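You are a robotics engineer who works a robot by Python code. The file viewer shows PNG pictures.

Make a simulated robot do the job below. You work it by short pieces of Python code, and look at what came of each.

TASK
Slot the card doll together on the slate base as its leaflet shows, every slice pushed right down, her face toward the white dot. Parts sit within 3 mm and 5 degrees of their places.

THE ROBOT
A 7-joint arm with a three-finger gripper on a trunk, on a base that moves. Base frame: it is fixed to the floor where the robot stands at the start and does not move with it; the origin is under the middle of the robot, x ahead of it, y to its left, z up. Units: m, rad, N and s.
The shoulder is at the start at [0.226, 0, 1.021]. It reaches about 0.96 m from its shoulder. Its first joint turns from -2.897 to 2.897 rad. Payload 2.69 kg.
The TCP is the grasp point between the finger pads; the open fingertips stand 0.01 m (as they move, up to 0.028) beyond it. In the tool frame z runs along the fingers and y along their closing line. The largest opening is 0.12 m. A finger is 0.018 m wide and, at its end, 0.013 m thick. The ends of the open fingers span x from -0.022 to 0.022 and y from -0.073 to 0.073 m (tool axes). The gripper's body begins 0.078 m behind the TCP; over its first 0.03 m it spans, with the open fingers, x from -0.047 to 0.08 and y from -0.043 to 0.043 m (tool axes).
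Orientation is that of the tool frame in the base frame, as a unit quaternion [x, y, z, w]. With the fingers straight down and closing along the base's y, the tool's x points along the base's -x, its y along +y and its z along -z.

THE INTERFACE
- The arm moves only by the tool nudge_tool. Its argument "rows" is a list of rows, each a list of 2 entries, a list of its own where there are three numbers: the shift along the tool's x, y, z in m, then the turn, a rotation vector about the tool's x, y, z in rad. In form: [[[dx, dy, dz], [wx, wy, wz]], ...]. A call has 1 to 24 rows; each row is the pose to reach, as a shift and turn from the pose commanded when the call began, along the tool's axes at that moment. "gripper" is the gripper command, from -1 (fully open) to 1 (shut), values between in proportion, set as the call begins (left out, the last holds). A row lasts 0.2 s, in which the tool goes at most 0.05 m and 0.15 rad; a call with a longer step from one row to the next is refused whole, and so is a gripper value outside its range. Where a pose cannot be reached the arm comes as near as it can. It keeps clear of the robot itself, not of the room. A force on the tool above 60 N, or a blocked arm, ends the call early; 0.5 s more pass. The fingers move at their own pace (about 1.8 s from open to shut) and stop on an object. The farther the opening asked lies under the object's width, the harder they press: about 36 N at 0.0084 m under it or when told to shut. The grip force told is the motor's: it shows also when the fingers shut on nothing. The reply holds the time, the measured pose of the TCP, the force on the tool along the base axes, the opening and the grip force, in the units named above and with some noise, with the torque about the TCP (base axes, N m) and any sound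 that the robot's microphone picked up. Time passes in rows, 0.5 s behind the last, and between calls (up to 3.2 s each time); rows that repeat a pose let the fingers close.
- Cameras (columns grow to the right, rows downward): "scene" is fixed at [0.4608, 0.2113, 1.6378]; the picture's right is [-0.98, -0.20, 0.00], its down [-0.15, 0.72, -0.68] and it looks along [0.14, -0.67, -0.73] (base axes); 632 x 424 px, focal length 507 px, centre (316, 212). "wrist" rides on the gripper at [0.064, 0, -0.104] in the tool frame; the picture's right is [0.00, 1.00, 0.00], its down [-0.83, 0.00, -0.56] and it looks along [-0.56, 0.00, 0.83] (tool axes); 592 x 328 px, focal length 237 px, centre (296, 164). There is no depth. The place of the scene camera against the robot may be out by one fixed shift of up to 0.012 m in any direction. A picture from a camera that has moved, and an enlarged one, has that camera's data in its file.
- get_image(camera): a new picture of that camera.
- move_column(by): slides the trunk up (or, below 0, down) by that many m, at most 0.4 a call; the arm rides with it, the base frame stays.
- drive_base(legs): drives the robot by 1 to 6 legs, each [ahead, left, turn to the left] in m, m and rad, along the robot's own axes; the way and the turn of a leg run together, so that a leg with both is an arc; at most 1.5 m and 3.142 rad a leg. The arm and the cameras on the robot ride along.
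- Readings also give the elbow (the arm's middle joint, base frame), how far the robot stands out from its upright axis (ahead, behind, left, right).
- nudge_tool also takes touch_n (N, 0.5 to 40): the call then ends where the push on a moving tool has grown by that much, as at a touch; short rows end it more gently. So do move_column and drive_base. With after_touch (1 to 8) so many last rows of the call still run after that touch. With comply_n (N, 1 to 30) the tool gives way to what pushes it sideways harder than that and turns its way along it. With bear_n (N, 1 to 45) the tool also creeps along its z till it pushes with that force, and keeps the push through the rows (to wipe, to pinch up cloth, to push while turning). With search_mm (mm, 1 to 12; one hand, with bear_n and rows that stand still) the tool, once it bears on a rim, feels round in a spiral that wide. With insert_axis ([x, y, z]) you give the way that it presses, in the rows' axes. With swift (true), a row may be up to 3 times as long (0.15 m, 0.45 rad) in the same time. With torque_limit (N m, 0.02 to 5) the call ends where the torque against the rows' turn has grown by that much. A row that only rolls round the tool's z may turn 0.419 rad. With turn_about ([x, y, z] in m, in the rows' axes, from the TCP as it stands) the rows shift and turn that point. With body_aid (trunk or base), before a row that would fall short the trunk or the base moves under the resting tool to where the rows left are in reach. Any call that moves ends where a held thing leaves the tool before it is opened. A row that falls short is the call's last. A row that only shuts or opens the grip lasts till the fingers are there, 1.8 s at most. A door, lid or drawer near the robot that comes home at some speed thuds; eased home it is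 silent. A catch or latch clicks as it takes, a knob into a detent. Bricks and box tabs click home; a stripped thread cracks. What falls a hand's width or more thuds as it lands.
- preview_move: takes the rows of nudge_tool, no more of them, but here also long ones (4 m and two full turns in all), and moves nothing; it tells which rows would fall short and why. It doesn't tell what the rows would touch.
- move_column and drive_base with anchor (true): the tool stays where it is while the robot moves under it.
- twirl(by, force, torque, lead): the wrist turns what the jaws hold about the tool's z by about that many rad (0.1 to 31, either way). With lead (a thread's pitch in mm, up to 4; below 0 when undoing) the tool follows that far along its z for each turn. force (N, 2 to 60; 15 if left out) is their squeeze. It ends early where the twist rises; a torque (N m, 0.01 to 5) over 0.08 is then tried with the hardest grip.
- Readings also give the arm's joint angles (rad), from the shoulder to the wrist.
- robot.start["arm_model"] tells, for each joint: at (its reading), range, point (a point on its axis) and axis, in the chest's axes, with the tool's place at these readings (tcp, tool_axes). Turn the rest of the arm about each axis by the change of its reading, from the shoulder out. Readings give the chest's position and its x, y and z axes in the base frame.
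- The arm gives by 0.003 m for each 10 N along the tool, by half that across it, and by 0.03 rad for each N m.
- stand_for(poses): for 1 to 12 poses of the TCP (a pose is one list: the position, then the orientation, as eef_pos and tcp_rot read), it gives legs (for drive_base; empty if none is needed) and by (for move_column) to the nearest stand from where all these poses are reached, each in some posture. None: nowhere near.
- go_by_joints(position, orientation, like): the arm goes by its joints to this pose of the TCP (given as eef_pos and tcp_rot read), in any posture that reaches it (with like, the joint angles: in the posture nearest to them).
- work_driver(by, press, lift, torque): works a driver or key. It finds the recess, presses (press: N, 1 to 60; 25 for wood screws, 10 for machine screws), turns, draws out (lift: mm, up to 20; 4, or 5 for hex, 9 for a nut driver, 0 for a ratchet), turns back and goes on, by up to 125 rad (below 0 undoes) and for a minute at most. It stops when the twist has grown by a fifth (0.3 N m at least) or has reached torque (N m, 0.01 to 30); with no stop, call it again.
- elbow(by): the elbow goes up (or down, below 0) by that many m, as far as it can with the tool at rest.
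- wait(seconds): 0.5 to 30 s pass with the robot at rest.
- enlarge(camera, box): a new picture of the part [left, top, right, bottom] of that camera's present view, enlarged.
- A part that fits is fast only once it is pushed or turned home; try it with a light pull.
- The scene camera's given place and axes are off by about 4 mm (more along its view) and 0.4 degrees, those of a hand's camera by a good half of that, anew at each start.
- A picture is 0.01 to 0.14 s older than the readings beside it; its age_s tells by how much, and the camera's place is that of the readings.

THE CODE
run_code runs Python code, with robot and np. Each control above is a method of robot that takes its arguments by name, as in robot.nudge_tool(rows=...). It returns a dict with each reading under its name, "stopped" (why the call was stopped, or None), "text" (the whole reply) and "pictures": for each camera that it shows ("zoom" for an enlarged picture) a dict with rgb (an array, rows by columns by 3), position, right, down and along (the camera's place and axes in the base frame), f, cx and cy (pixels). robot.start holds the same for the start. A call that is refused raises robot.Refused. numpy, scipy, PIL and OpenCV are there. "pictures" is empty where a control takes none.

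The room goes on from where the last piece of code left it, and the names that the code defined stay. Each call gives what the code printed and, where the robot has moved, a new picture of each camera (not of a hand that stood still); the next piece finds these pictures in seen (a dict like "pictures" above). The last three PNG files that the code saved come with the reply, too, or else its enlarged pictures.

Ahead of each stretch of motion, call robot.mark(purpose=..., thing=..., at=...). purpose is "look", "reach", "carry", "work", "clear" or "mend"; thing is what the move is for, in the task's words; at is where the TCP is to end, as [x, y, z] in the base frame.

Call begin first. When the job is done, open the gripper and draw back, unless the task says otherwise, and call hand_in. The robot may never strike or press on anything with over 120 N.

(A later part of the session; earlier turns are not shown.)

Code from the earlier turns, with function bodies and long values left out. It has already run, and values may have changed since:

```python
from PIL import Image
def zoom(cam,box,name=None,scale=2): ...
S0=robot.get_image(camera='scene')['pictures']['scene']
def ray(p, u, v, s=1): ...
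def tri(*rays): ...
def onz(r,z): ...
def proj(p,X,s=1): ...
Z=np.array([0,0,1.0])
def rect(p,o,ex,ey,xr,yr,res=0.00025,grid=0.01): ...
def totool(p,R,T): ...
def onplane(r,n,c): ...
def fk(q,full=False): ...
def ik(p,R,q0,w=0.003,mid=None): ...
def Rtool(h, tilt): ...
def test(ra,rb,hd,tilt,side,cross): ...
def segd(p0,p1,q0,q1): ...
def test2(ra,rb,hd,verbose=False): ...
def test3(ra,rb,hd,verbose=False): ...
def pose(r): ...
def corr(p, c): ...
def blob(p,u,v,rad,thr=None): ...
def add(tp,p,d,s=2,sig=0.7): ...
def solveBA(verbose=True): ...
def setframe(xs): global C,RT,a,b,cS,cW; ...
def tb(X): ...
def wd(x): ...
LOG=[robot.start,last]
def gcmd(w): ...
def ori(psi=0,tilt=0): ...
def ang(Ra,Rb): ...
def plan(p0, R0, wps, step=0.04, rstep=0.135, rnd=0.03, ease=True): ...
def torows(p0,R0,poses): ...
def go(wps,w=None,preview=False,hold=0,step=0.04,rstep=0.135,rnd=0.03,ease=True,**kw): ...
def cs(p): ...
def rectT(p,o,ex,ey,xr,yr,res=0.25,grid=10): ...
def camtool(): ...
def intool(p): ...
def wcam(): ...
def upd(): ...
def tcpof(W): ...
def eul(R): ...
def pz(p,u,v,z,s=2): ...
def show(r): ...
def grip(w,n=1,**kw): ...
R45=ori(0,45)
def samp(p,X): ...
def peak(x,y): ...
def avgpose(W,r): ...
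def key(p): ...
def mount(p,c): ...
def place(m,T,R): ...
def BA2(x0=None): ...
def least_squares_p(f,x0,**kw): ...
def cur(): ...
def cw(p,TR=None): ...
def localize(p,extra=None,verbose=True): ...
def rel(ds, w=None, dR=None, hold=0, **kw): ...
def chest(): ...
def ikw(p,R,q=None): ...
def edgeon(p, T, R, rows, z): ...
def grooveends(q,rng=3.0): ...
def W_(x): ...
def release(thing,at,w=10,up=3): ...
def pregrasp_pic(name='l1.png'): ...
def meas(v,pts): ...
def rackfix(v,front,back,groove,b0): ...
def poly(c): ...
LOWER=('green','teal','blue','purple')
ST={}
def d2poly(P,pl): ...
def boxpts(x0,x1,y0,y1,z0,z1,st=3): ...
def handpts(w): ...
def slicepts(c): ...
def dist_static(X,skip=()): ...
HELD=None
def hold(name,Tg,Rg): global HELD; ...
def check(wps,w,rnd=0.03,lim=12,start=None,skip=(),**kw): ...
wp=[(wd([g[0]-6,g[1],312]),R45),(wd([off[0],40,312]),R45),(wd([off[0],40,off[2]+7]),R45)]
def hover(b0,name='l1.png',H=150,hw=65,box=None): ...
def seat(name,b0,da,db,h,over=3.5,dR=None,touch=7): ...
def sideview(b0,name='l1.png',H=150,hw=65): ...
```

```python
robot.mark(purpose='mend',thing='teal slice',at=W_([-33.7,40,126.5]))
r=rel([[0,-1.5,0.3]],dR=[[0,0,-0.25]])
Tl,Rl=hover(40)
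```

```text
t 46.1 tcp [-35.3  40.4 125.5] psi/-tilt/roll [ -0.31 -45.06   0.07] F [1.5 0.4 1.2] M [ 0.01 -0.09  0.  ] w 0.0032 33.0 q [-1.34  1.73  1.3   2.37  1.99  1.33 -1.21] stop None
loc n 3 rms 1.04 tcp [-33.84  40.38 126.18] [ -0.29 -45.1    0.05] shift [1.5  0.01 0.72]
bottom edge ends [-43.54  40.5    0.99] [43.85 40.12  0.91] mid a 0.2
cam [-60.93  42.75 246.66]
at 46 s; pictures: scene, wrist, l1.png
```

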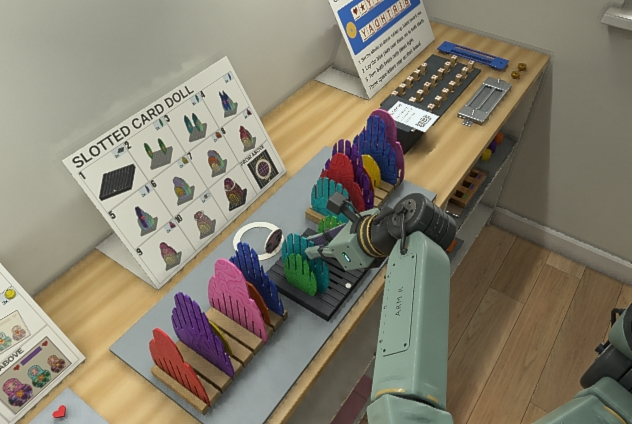

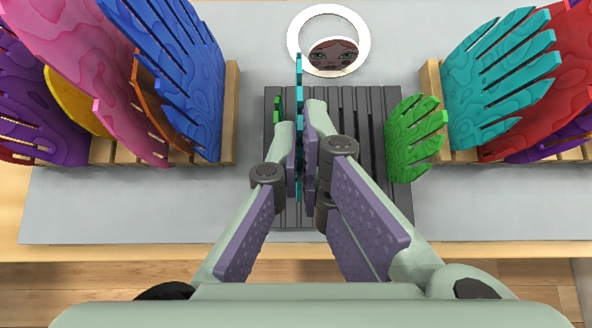

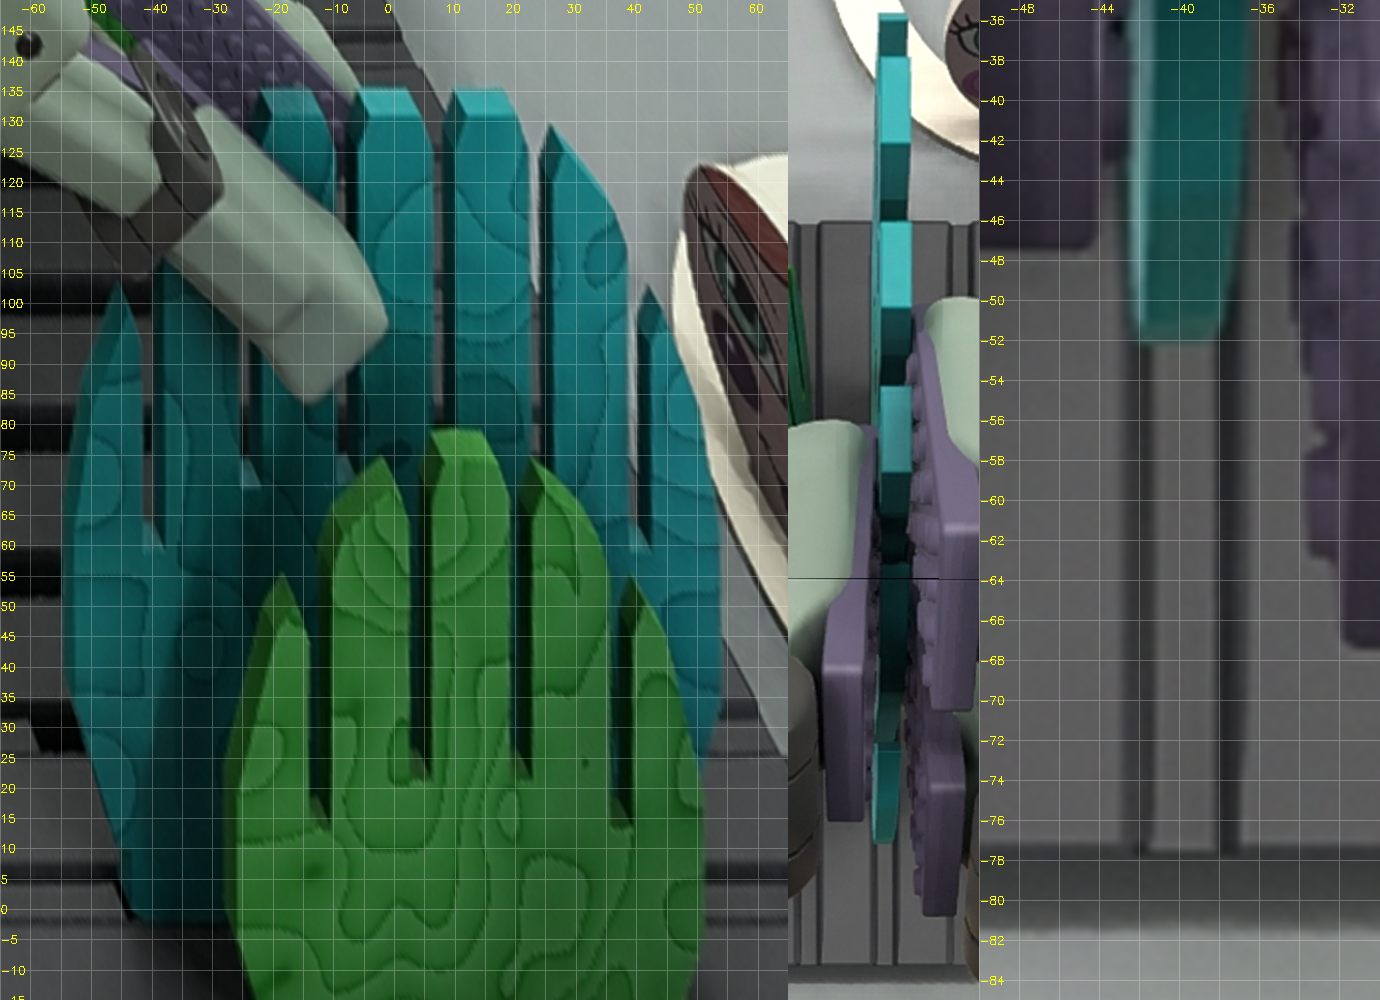

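```python
Tl,Rl=hover(40,'l2.png'); print(key(wcam()))
```

```text
loc n 3 rms 1.03 tcp [-33.83  40.38 126.17] [ -0.29 -45.1    0.05] shift [1.51 0.01 0.7 ]
bottom edge ends [-43.54  40.5    0.98] [43.86 40.12  0.89] mid a 0.21
cam [-60.93  42.74 246.64]
(np.float64(0.5479), np.float64(-0.3145), np.float64(1.0762))
at 46 s; pictures: l2.png
```

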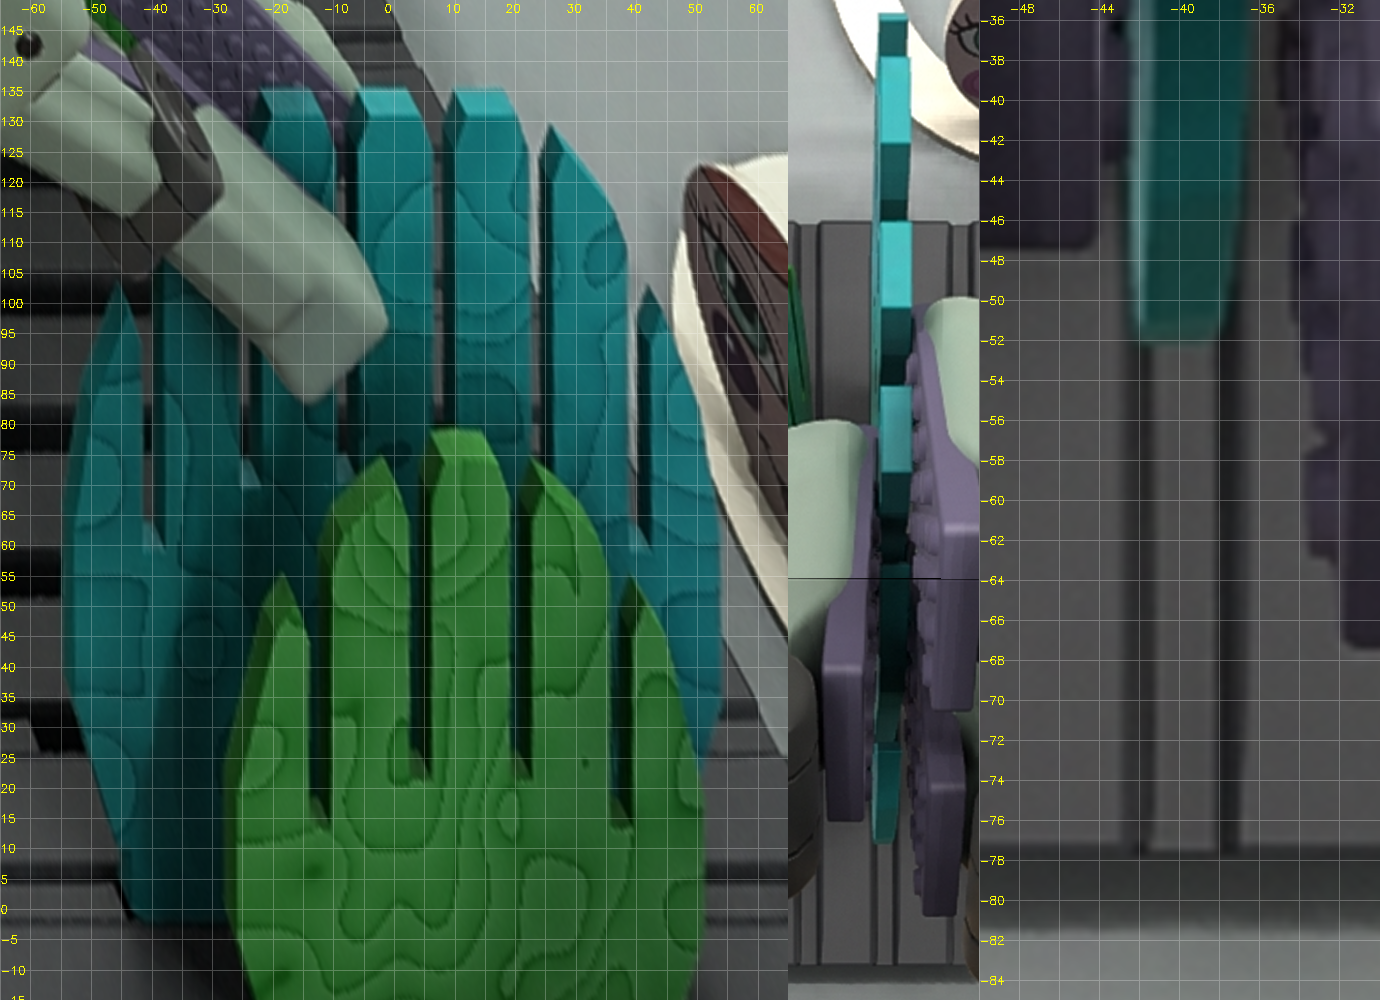

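```python
robot.mark(purpose='work',thing='teal slice',at=W_([-33.8,40,113.5]))
r=rel([[0,-0.2,2.5],[0,-0.2,2.5]]+[[0,-0.2,-z] for z in (-0.5,1.5,3.5,6,8.5,11,13.5,15,16.3)],touch_n=7)
cur(); vl=zoom('wrist',[250,75,460,270]); Tl,Rl=localize(vl)
sideview(40,H=135)
```

```text
t 48.9 tcp [-34.2  38.7 113.9] psi/-tilt/roll [ -0.48 -44.98   0.15] F [ 0.3 -0.2  1.2] M [-0.02 -0.05 -0.01] w 0.0032 32.8 q [-1.34  1.71  1.33  2.38  2.03  1.33 -1.22] stop stopped in row 11: the force on the tool changed by as much as was asked; the commanded pose now lies on the row's line, as far along as the tool got
    ["stopped in row 11: the force on the tool changed by as much as was asked; the commanded pose now lies on the row's line, as far along as the tool got"]
loc n 3 rms 0.79 tcp [-33.27  39.53 114.06] [ -0.48 -45.     0.17] shift [0.95 0.78 0.15]
at 49 s; pictures: scene, wrist, l1.png
```

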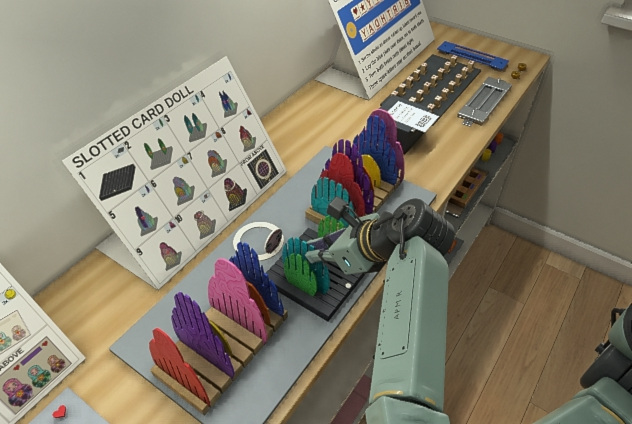

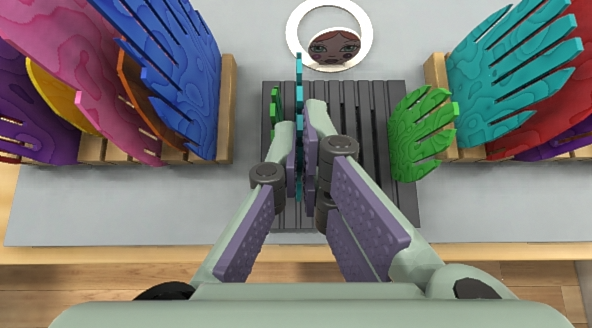

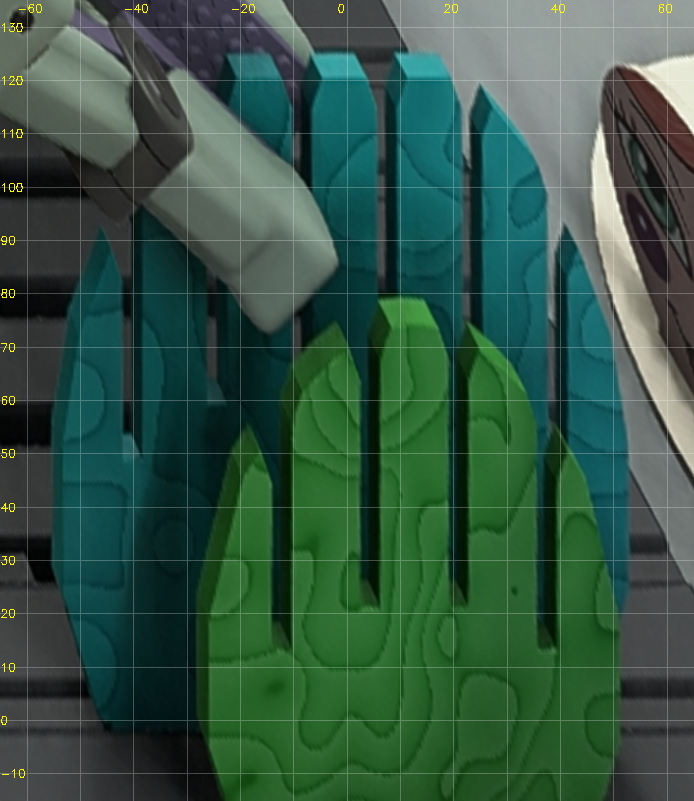

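```python
def placed(b0=None,a0=None):
    global HELD
    ST[HELD[0]]=(HELD[2],np.array([a0 or 0,b0 or 0,0.]),0 if a0 is None else 1); HELD=None
placed(b0=40)
release('teal slice',[-55,40,145],up=0.5)
robot.mark(purpose='reach',thing='second teal slice',at=W_([17,-125,106.5]))
wp=[(wd([-58,40,150]),R45),(wd([-30,-125,156]),R45),(wd([-6,-125,130]),R45)]
check(wp,10,rnd=[0.015,0.02])
r=go(wp,rnd=[0.015,0.02])
vp=pregrasp_pic()
```

```text
t 49.6 tcp [-34.2  38.7 113.9] psi/-tilt/roll [ -0.47 -44.97   0.11] F [ 0.1 -0.4 -0.1] M [ 0.02 -0.    0.  ] w 0.01 0.1 q [-1.34  1.71  1.33  2.38  2.03  1.33 -1.22] stop None
  near ('hand', 'green2') (9.9, [-37.0, 39.0, 119.0])
  near ('hand', 'teal2') (2.3, [-37.0, 39.0, 119.0])
  near ('hand', 'red1') (8.2, [-6.0, -125.0, 130.0])
t 51.9 tcp [  -5.2 -124.7  130.9] psi/-tilt/roll [  0.16 -44.92   0.03] F [-0.2 -0.2  0.2] M [-0.02  0.   -0.03] w 0.01 0.1 q [-0.81  1.87  1.41  2.17  2.02  1.47 -1.53] stop None
at 52 s; pictures: scene, wrist, l1.png
```

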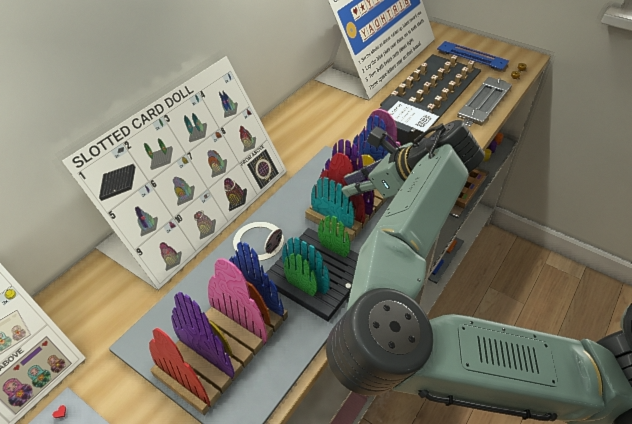

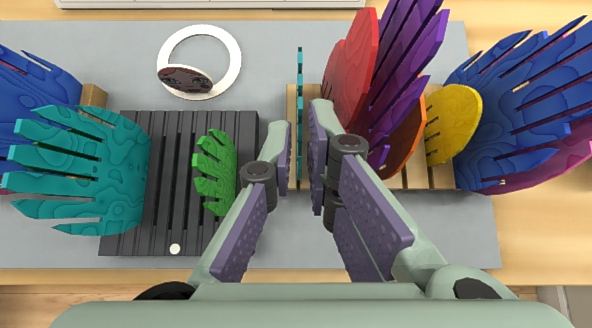

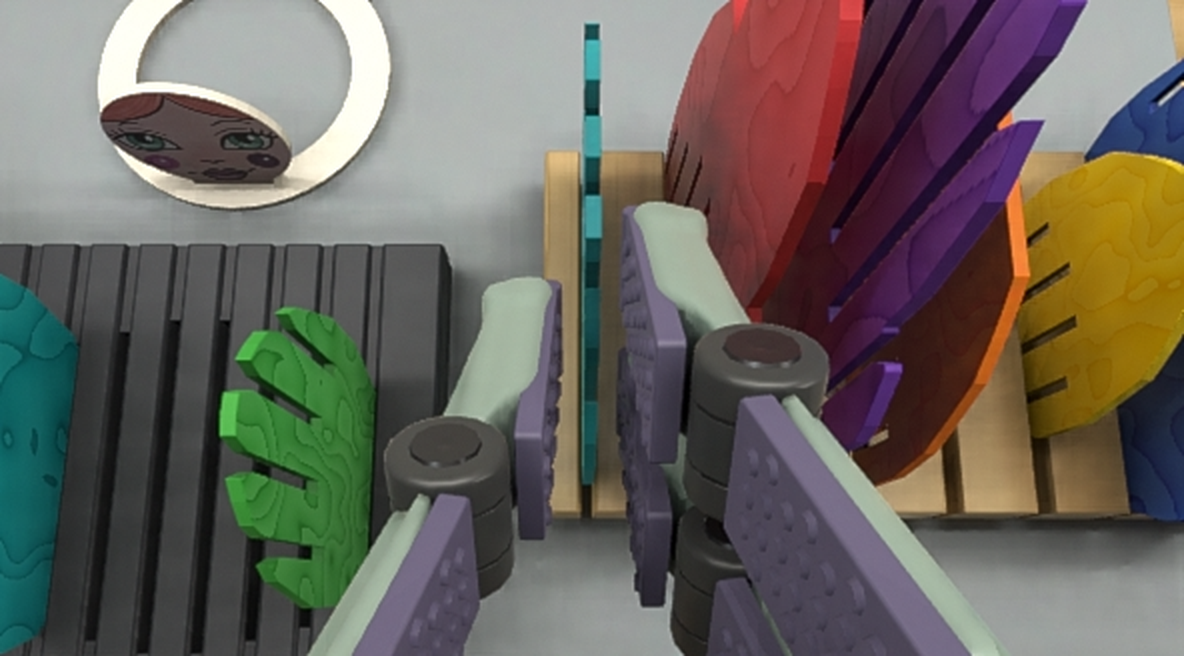

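```python
def slidein(d,thr=2.5):
    r=rel([list(np.array(d)*s) for s in (0.25,0.6,0.88,1.0)])
    if abs(np.array(r['force'])).max()<thr:
        r=grip(0); return pregrasp_pic('l2.png')
    print('FORCE'); return pregrasp_pic('l2.png')
robot.mark(purpose='reach',thing='second teal slice',at=W_([17,-125,106.5]))
vg=slidein([22.3,0,-23.8])
vl=zoom('wrist',[80,100,270,300]); Tg,Rg=localize(vl)
```

```text
t 53.0 tcp [  16.5 -124.7  106.3] psi/-tilt/roll [ -0.03 -44.85   0.22] F [ 0.2 -0.5  0.2] M [-0.01 -0.02 -0.01] w 0.01 0.1 q [-0.79  1.83  1.48  2.13  2.08  1.43 -1.52] stop None
t 53.6 tcp [  16.4 -124.7  106.4] psi/-tilt/roll [ -0.03 -44.85   0.21] F [-0.1 -0.4  0.5] M [-0.02  0.03 -0.01] w 0.003 17.2 q [-0.79  1.83  1.48  2.13  2.08  1.43 -1.52] stop None
    ['mean force: [-0.21, -0.01, -0.06]']
loc n 4 rms 0.47 tcp [  16.67 -124.38  107.03] [ -0.06 -44.86   0.24] shift [0.26 0.29 0.66]
at 54 s; pictures: scene, wrist, l2.png
```

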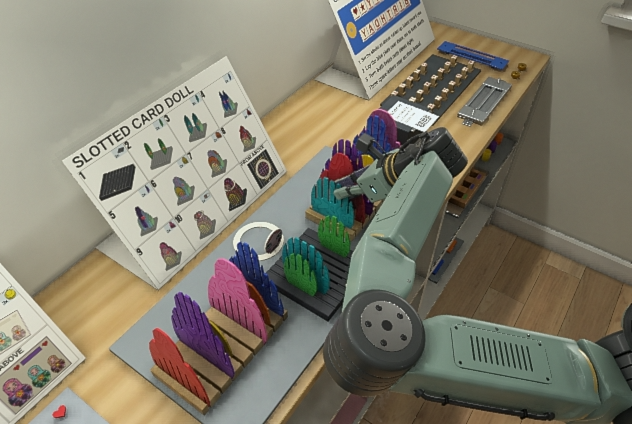

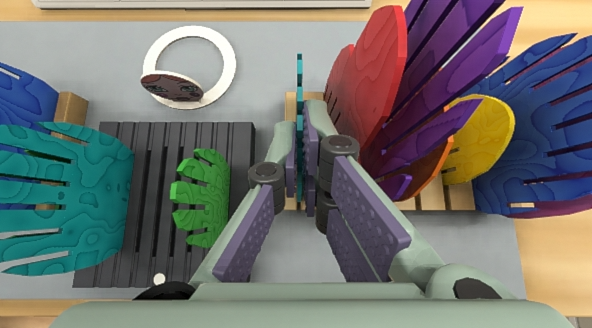

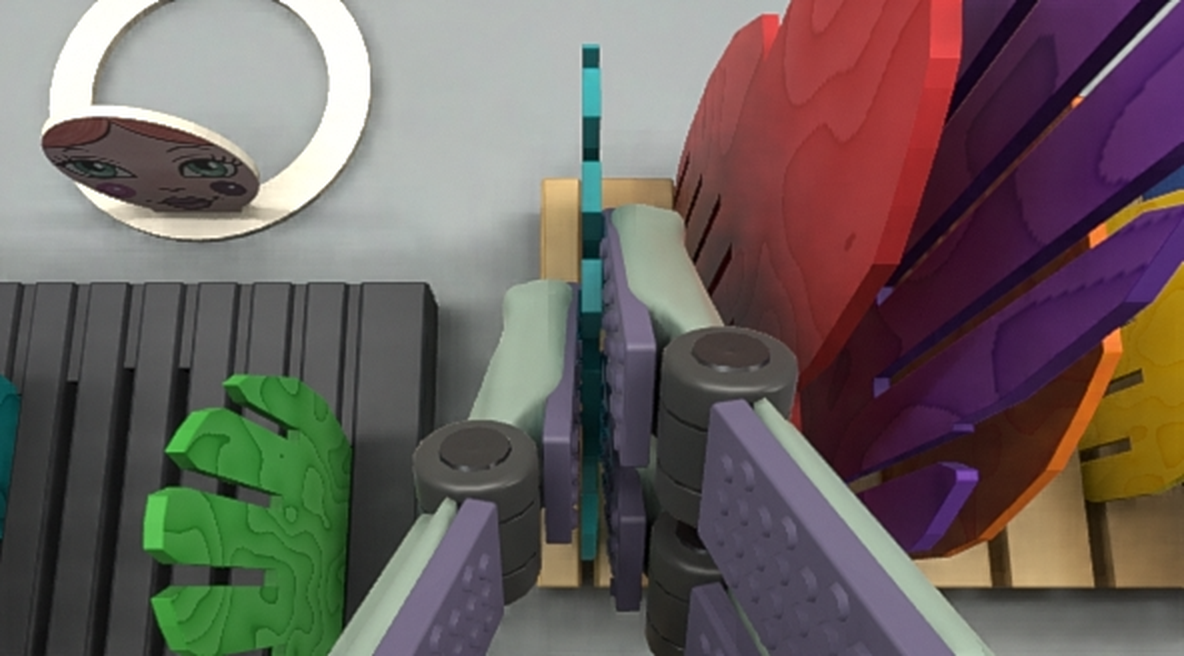

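```python
def go(wps,w=None,preview=False,hold=0,step=0.04,rstep=0.135,rnd=0.03,ease=True,tail=None,**kw):
    p0,R0=cur(); wps=list(wps)
    if tail:
        pe,Re=wps[-1]; wps[-1]=(pe+Z*sum(tail)/1000,Re)
    poses=plan(p0,R0,wps,step,rstep,rnd,ease)
    if tail:
        for k in range(len(tail)): poses.append((pe+Z*sum(tail[k+1:])/1000,Re))
    poses+= [poses[-1]]*hold
    if preview:
        print(len(poses),robot.preview_move(rows=torows(p0,R0,poses[:24]))['text']); return
    if w is not None: kw['gripper']=gcmd(w)
    while poses:
        part,poses=poses[:24],poses[24:]
        r=robot.nudge_tool(rows=torows(p0,R0,part),**kw); LOG.append(r)
        if r['stopped']: break
        p0,R0=part[-1]
    show(r); return r
TAIL=(6,3.5,2.2,1.8)
g=tb(Tg); off=g-[50,g[1],-19]; print(off)
hold('teal1',Tg,Rg)
robot.mark(purpose='carry',thing='second teal slice',at=W_([off[0],-40,off[2]-12]))
wp=[(wd([g[0]-4,g[1],250]),R45),(wd([off[0],-40,250]),R45),(wd([off[0],-40,off[2]+5]),R45)]
check(wp+[(wd([off[0],-40,off[2]-12]),R45)],3,rnd=[0.05,0.015,0.001])
```

```text
[-33.3344   0.     126.033 ]
  near ('hand', 'red1') (7.9, [16.0, -125.0, 112.0])
  near ('hand', 'green1') (4.5, [-33.0, -40.0, 114.0])
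at 54 s; pictures: none, as the robot has not moved
```

```python
r=go(wp,rnd=[0.05,0.015],tail=TAIL)
Tl,Rl=hover(-40)
```

```text
t 56.7 tcp [-33.4 -40.  130.3] psi/-tilt/roll [  0.09 -44.95   0.1 ] F [-0.4 -0.9 -0.4] M [ 0.02 -0.02 -0.04] w 0.003 33.1 q [-1.08  1.74  1.3   2.34  2.03  1.5  -1.39] stop None
loc n 4 rms 0.61 tcp [-32.81 -39.68 130.69] [  0.07 -44.97   0.12] shift [0.61 0.35 0.39]
bottom edge ends [-42.94 -39.52   4.64] [ 44.46 -39.28   4.8 ] mid a 0.67
cam [-59.66 -37.61 251.22]
at 57 s; pictures: scene, wrist, l1.png
```

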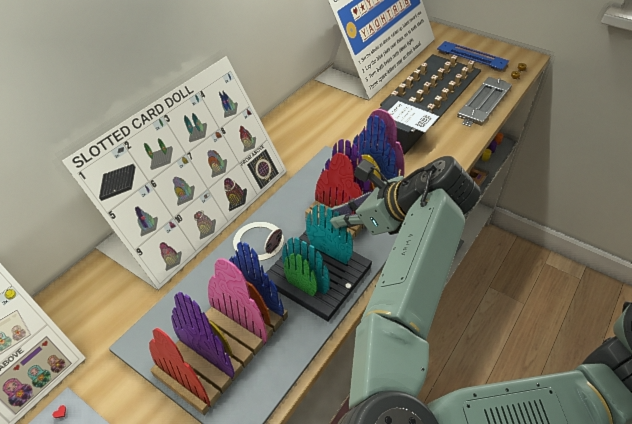

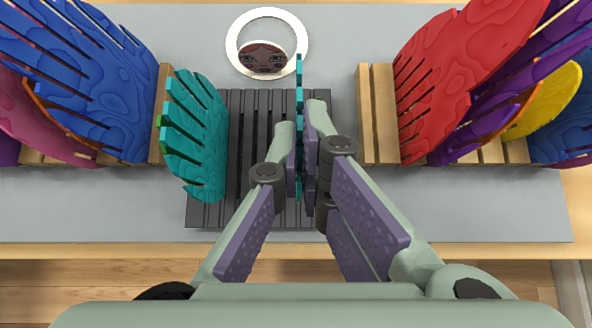

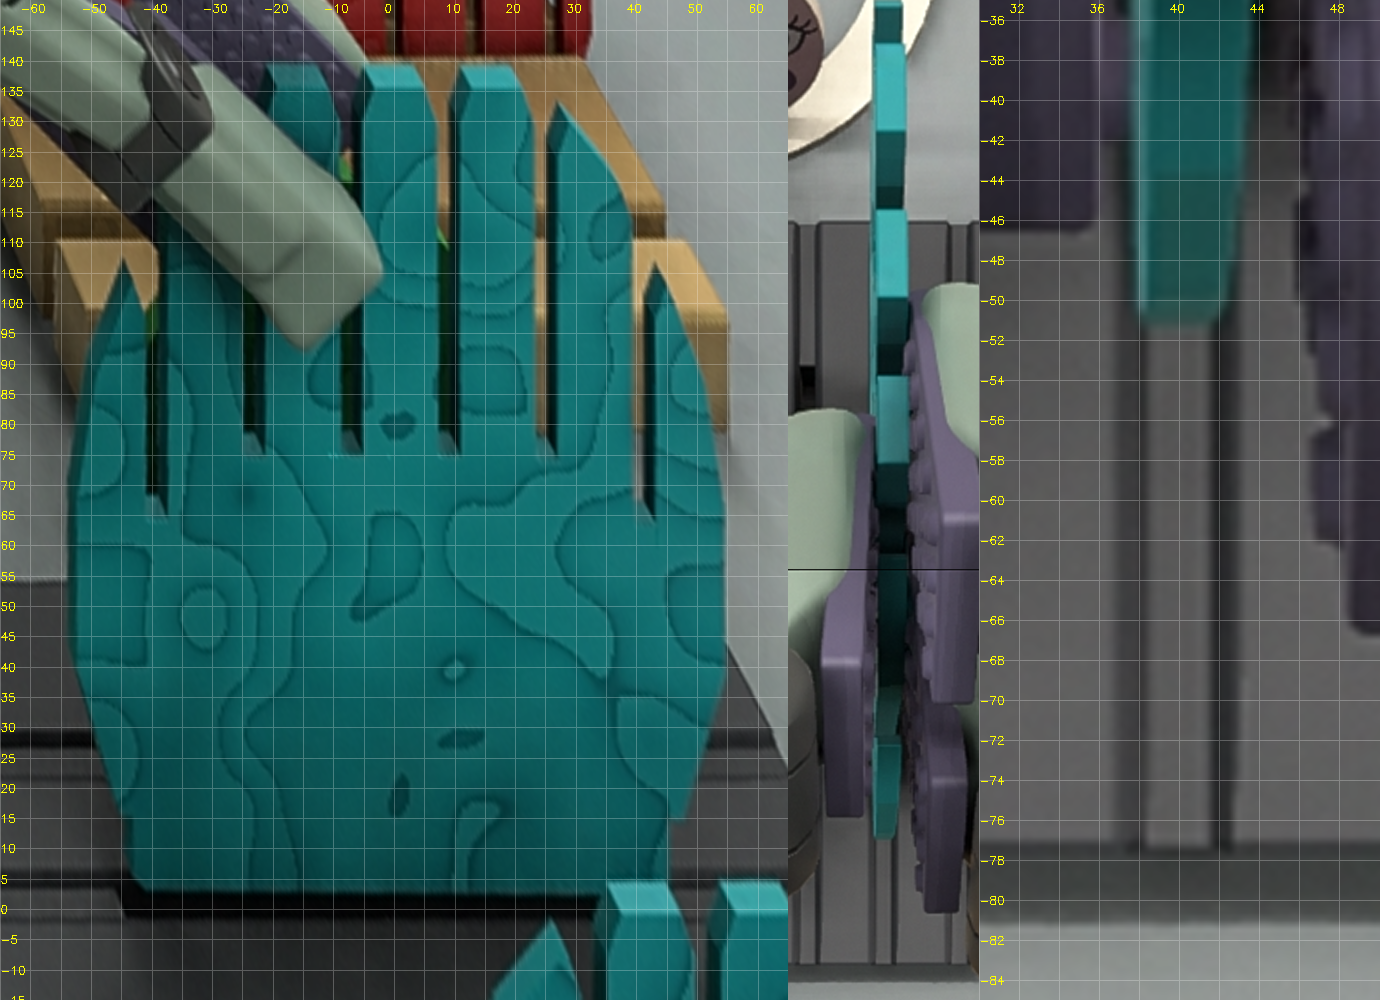

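```python
r=seat('second teal slice',-40,-1.0,-0.55,4.6)
cur(); vl=zoom('wrist',[150,75,360,270]); Tl,Rl=localize(vl)
sideview(-40,H=135)
```

```text
t 58.3 tcp [-34.3 -39.6 127.2] psi/-tilt/roll [  0.03 -45.41   0.23] F [ 0.6 -0.7  0.3] M [-0.05 -0.01 -0.01] w 0.003 33.2 q [-1.08  1.73  1.31  2.35  2.05  1.5  -1.4 ] stop stopped in row 5: the force on the tool changed by as much as was asked; the commanded pose now lies on the row's line, as far along as the tool got
    ["stopped in row 5: the force on the tool changed by as much as was asked; the commanded pose now lies on the row's line, as far along as the tool got"]
loc n 4 rms 0.32 tcp [-34.28 -39.97 127.15] [  0.03 -45.41   0.21] shift [ 0.05 -0.4  -0.04]
at 58 s; pictures: scene, wrist, l1.png
```

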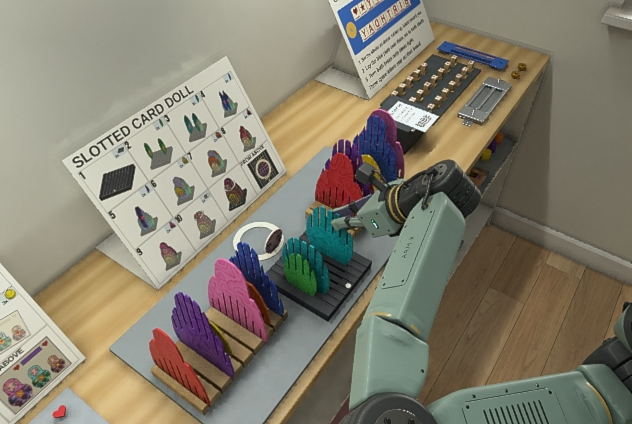

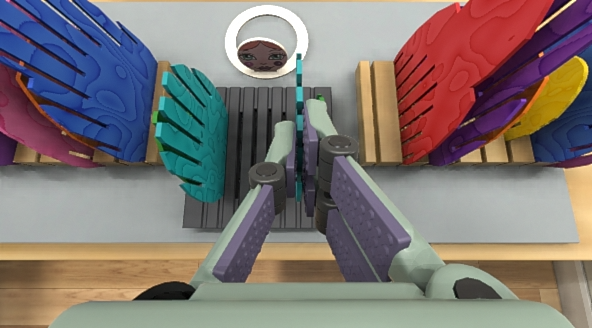

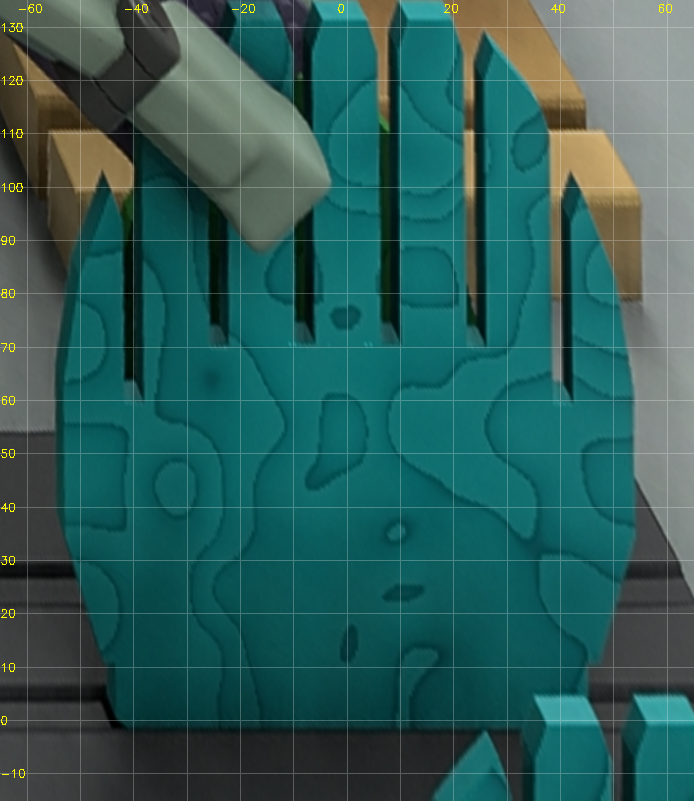

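```python
Tl,Rl=hover(-40)
s=zoom('scene',[300,225,370,275],'l2.png',2)
vv=zoom('wrist',[270,180,330,235],'l3.png',2)
```

```text
loc n 4 rms 0.32 tcp [-34.29 -39.97 127.16] [  0.03 -45.41   0.21] shift [ 0.04 -0.4  -0.04]
bottom edge ends [-43.46 -39.67   1.03] [ 43.94 -39.39   1.86] mid a -0.21
cam [-62.05 -38.04 247.49]
at 58 s; pictures: l1.png, l2.png, l3.png
```

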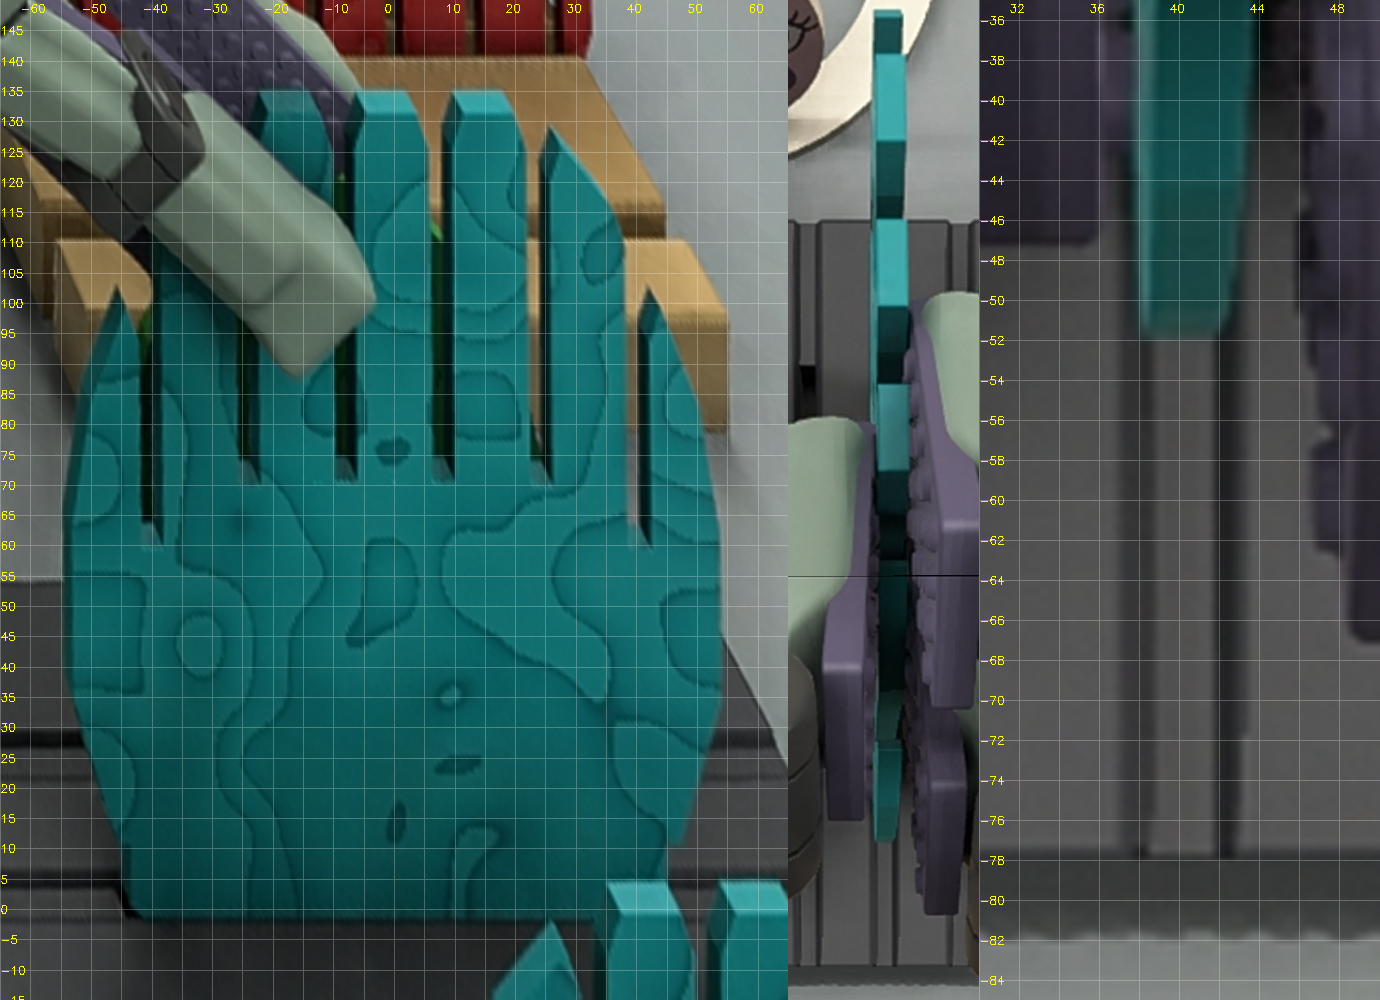

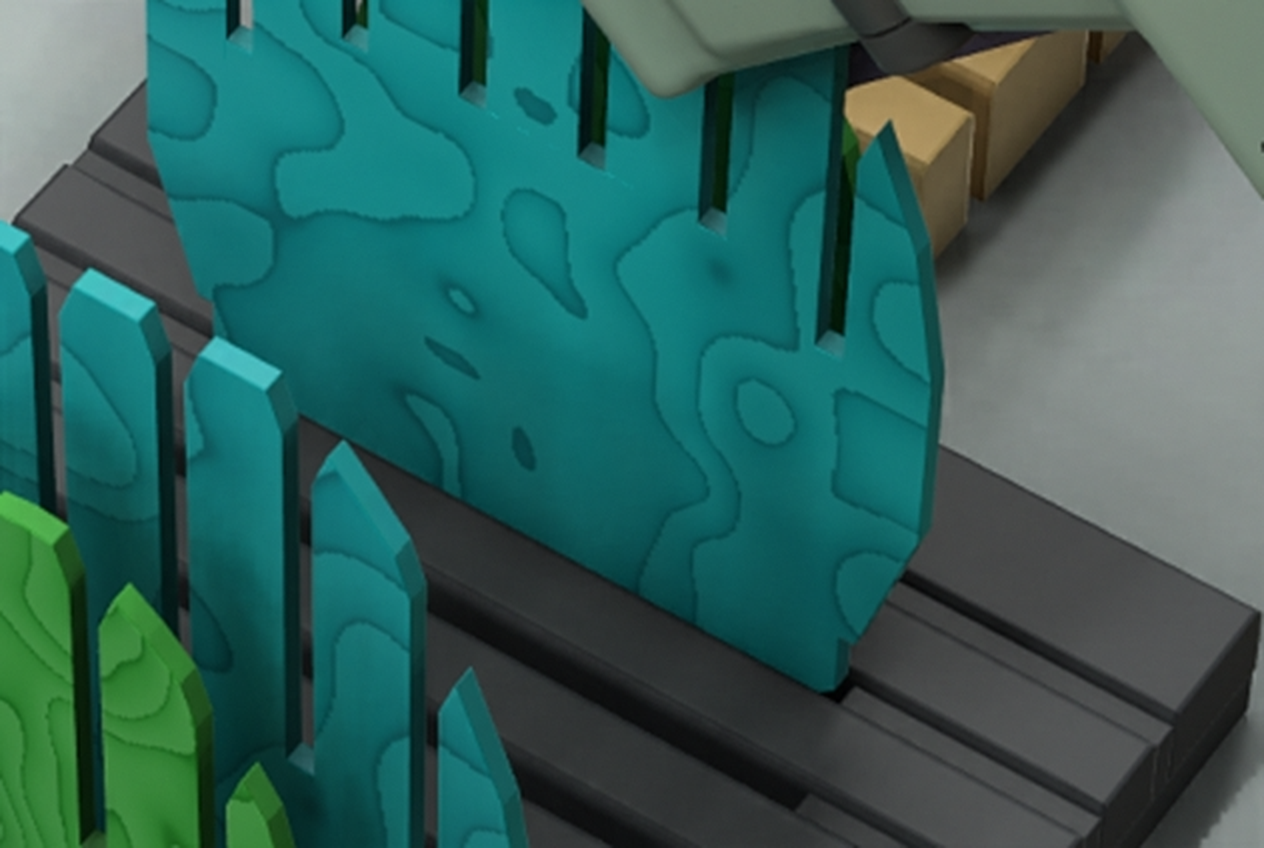

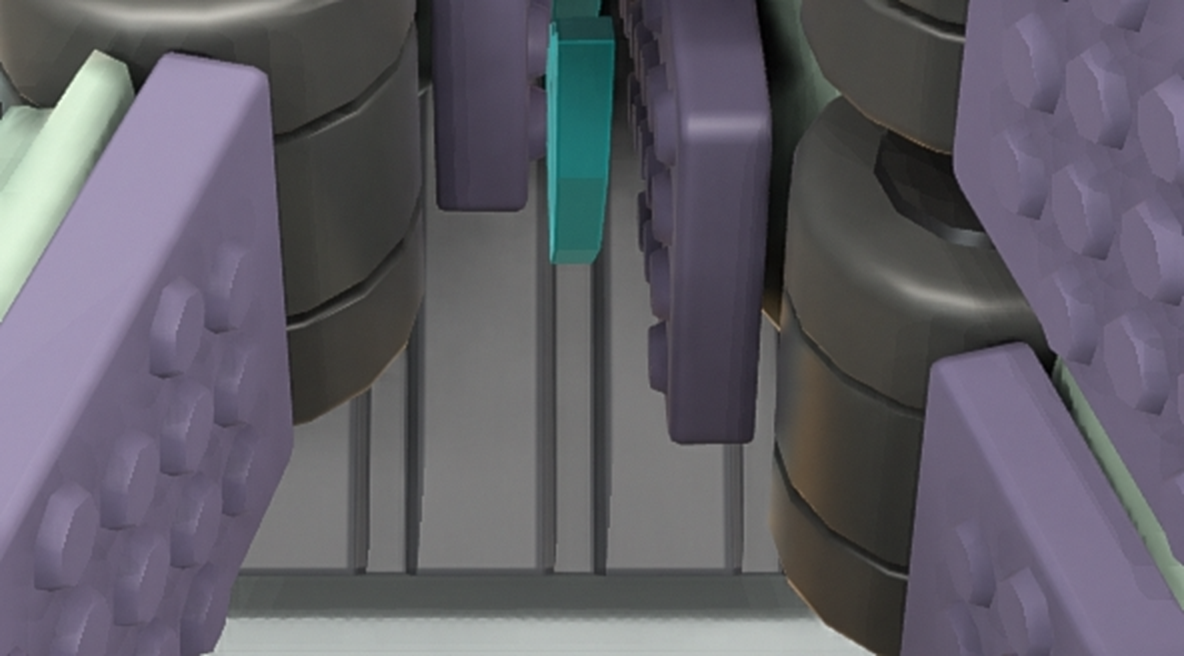

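```python
robot.mark(purpose='mend',thing='second teal slice',at=W_([-34.3,-40.6,127.5]))
r=rel([[0,-0.8,0.5]])
Tl,Rl=hover(-40)
```

```text
t 58.6 tcp [-33.7 -40.9 125.8] psi/-tilt/roll [  0.25 -44.82  -0.19] F [ 0.2  0.4 -0.2] M [-0.01  0.03 -0.02] w 0.003 32.8 q [-1.08  1.73  1.31  2.34  2.04  1.49 -1.4 ] stop None
loc n 5 rms 0.7 tcp [-33.36 -40.54 126.7 ] [  0.27 -44.85  -0.17] shift [0.33 0.38 0.89]
bottom edge ends [-43.76 -40.84   0.67] [ 43.64 -40.61   0.65] mid a -0.05
cam [-59.94 -38.03 247.28]
at 59 s; pictures: scene, wrist, l1.png
```

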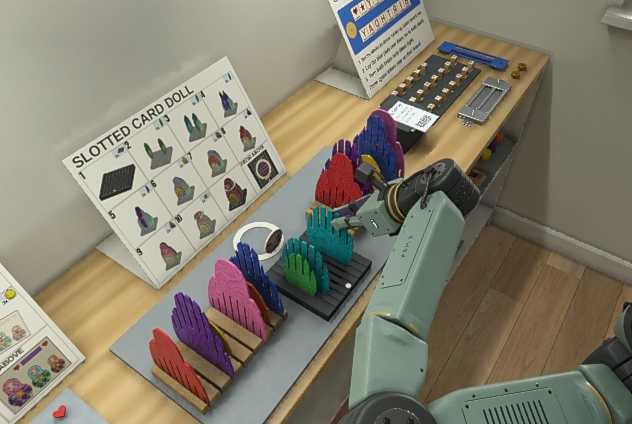

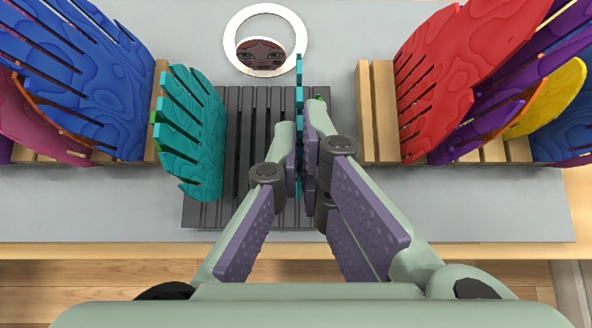

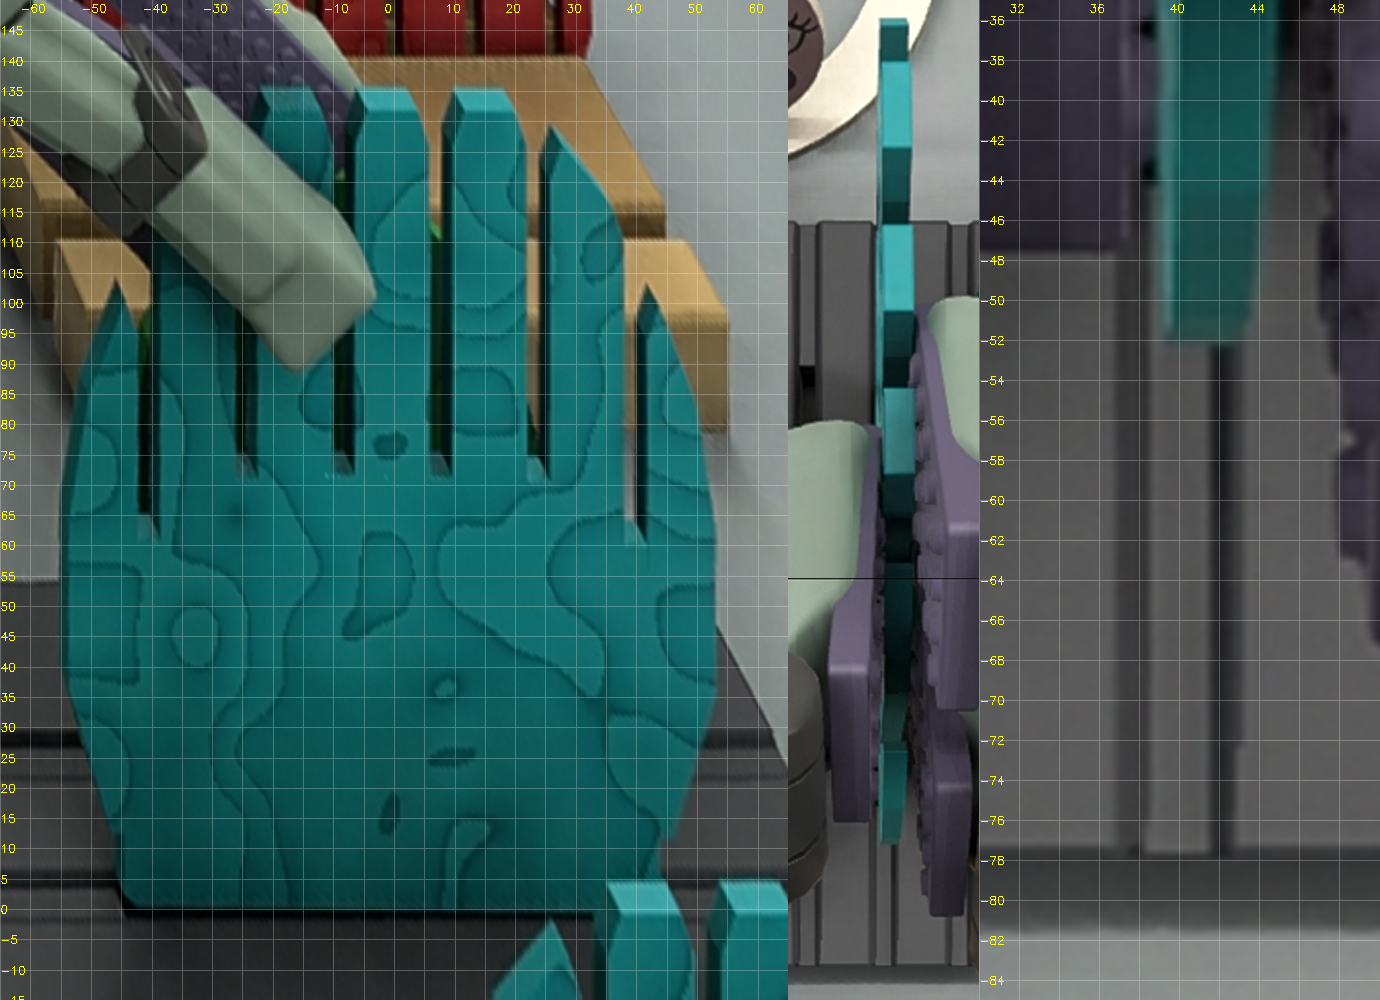

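```python
robot.mark(purpose='work',thing='second teal slice',at=W_([-33.4,-40,114.8]))
r=rel([[0,0.25,-z] for z in (1.2,2.8,4.6,7,9.5,12,14,15.5)],touch_n=7)
cur(); vl=zoom('wrist',[150,75,360,270]); Tl,Rl=localize(vl)
sideview(-40,H=135)
```

```text
t 61.0 tcp [-34.6 -40.4 115.1] psi/-tilt/roll [  0.33 -45.06  -0.31] F [0.8 0.4 0.7] M [-0.   -0.08 -0.03] w 0.003 33.3 q [-1.08  1.72  1.34  2.36  2.08  1.48 -1.41] stop stopped in row 8: the force on the tool changed by as much as was asked; the commanded pose now lies on the row's line, as far along as the tool got
    ["stopped in row 8: the force on the tool changed by as much as was asked; the commanded pose now lies on the row's line, as far along as the tool got"]
loc n 5 rms 0.52 tcp [-33.93 -40.02 115.37] [  0.29 -45.07  -0.3 ] shift [0.67 0.41 0.26]
at 61 s; pictures: scene, wrist, l1.png
```

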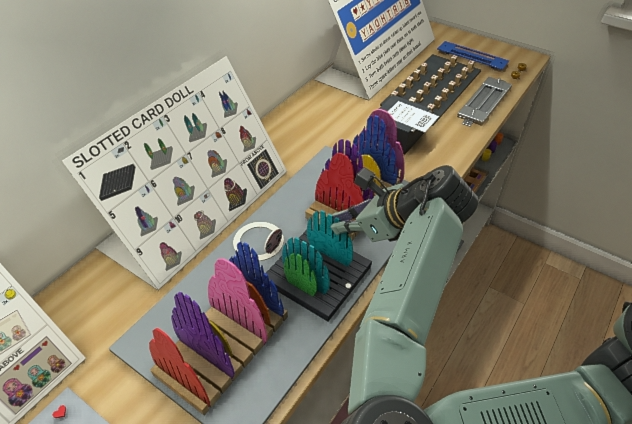

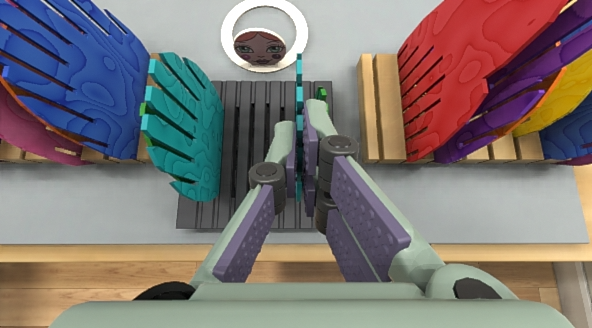

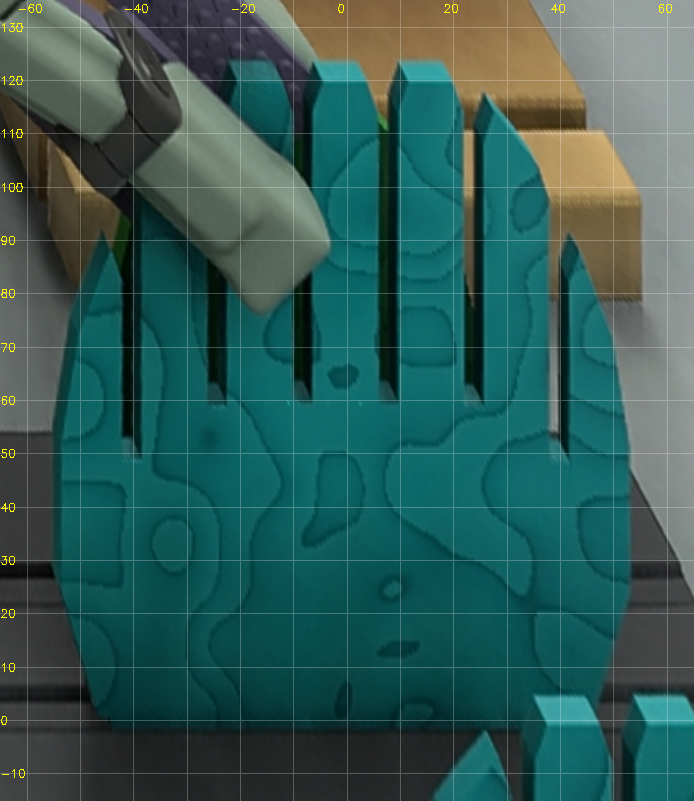

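```python
placed(b0=-40)
for n,(c_,o,cr) in list(ST.items()):
    if abs(o[1])>100: o[2]=-8 if c_ in LOWER else -20
release('second teal slice',[-50,-40,150],up=0.5)
R35=ori(0,35)
robot.mark(purpose='reach',thing='blue slice',at=W_([38.5,-293,158]))
wp=[(wd([-52,-40,160]),ori(0,43)),(wd([-25,-130,215]),ori(0,38)),(wd([2,-293,215]),R35),(wd([17.8,-293,187.5]),R35)]
check(wp+[(wd([38.5,-293,158]),R35)],10,rnd=[0.02,0.05,0.015,0.001],lim=15)
```

```text
t 61.5 tcp [-34.6 -40.5 114.9] psi/-tilt/roll [  0.33 -45.05  -0.32] F [-0.4 -0.6 -0.1] M [ 0.01  0.02 -0.01] w 0.0098 0.0 q [-1.08  1.72  1.34  2.36  2.08  1.48 -1.41] stop None
  near ('hand', 'green1') (10.4, [-37.0, -40.0, 120.0])
  near ('hand', 'teal1') (3.0, [-37.0, -40.0, 120.0])
  near ('hand', 'blue1') (3.5, [32.0, -293.0, 168.0])
  near ('hand', 'pink1') (6.2, [38.0, -293.0, 158.0])
at 62 s; pictures: scene, wrist
```

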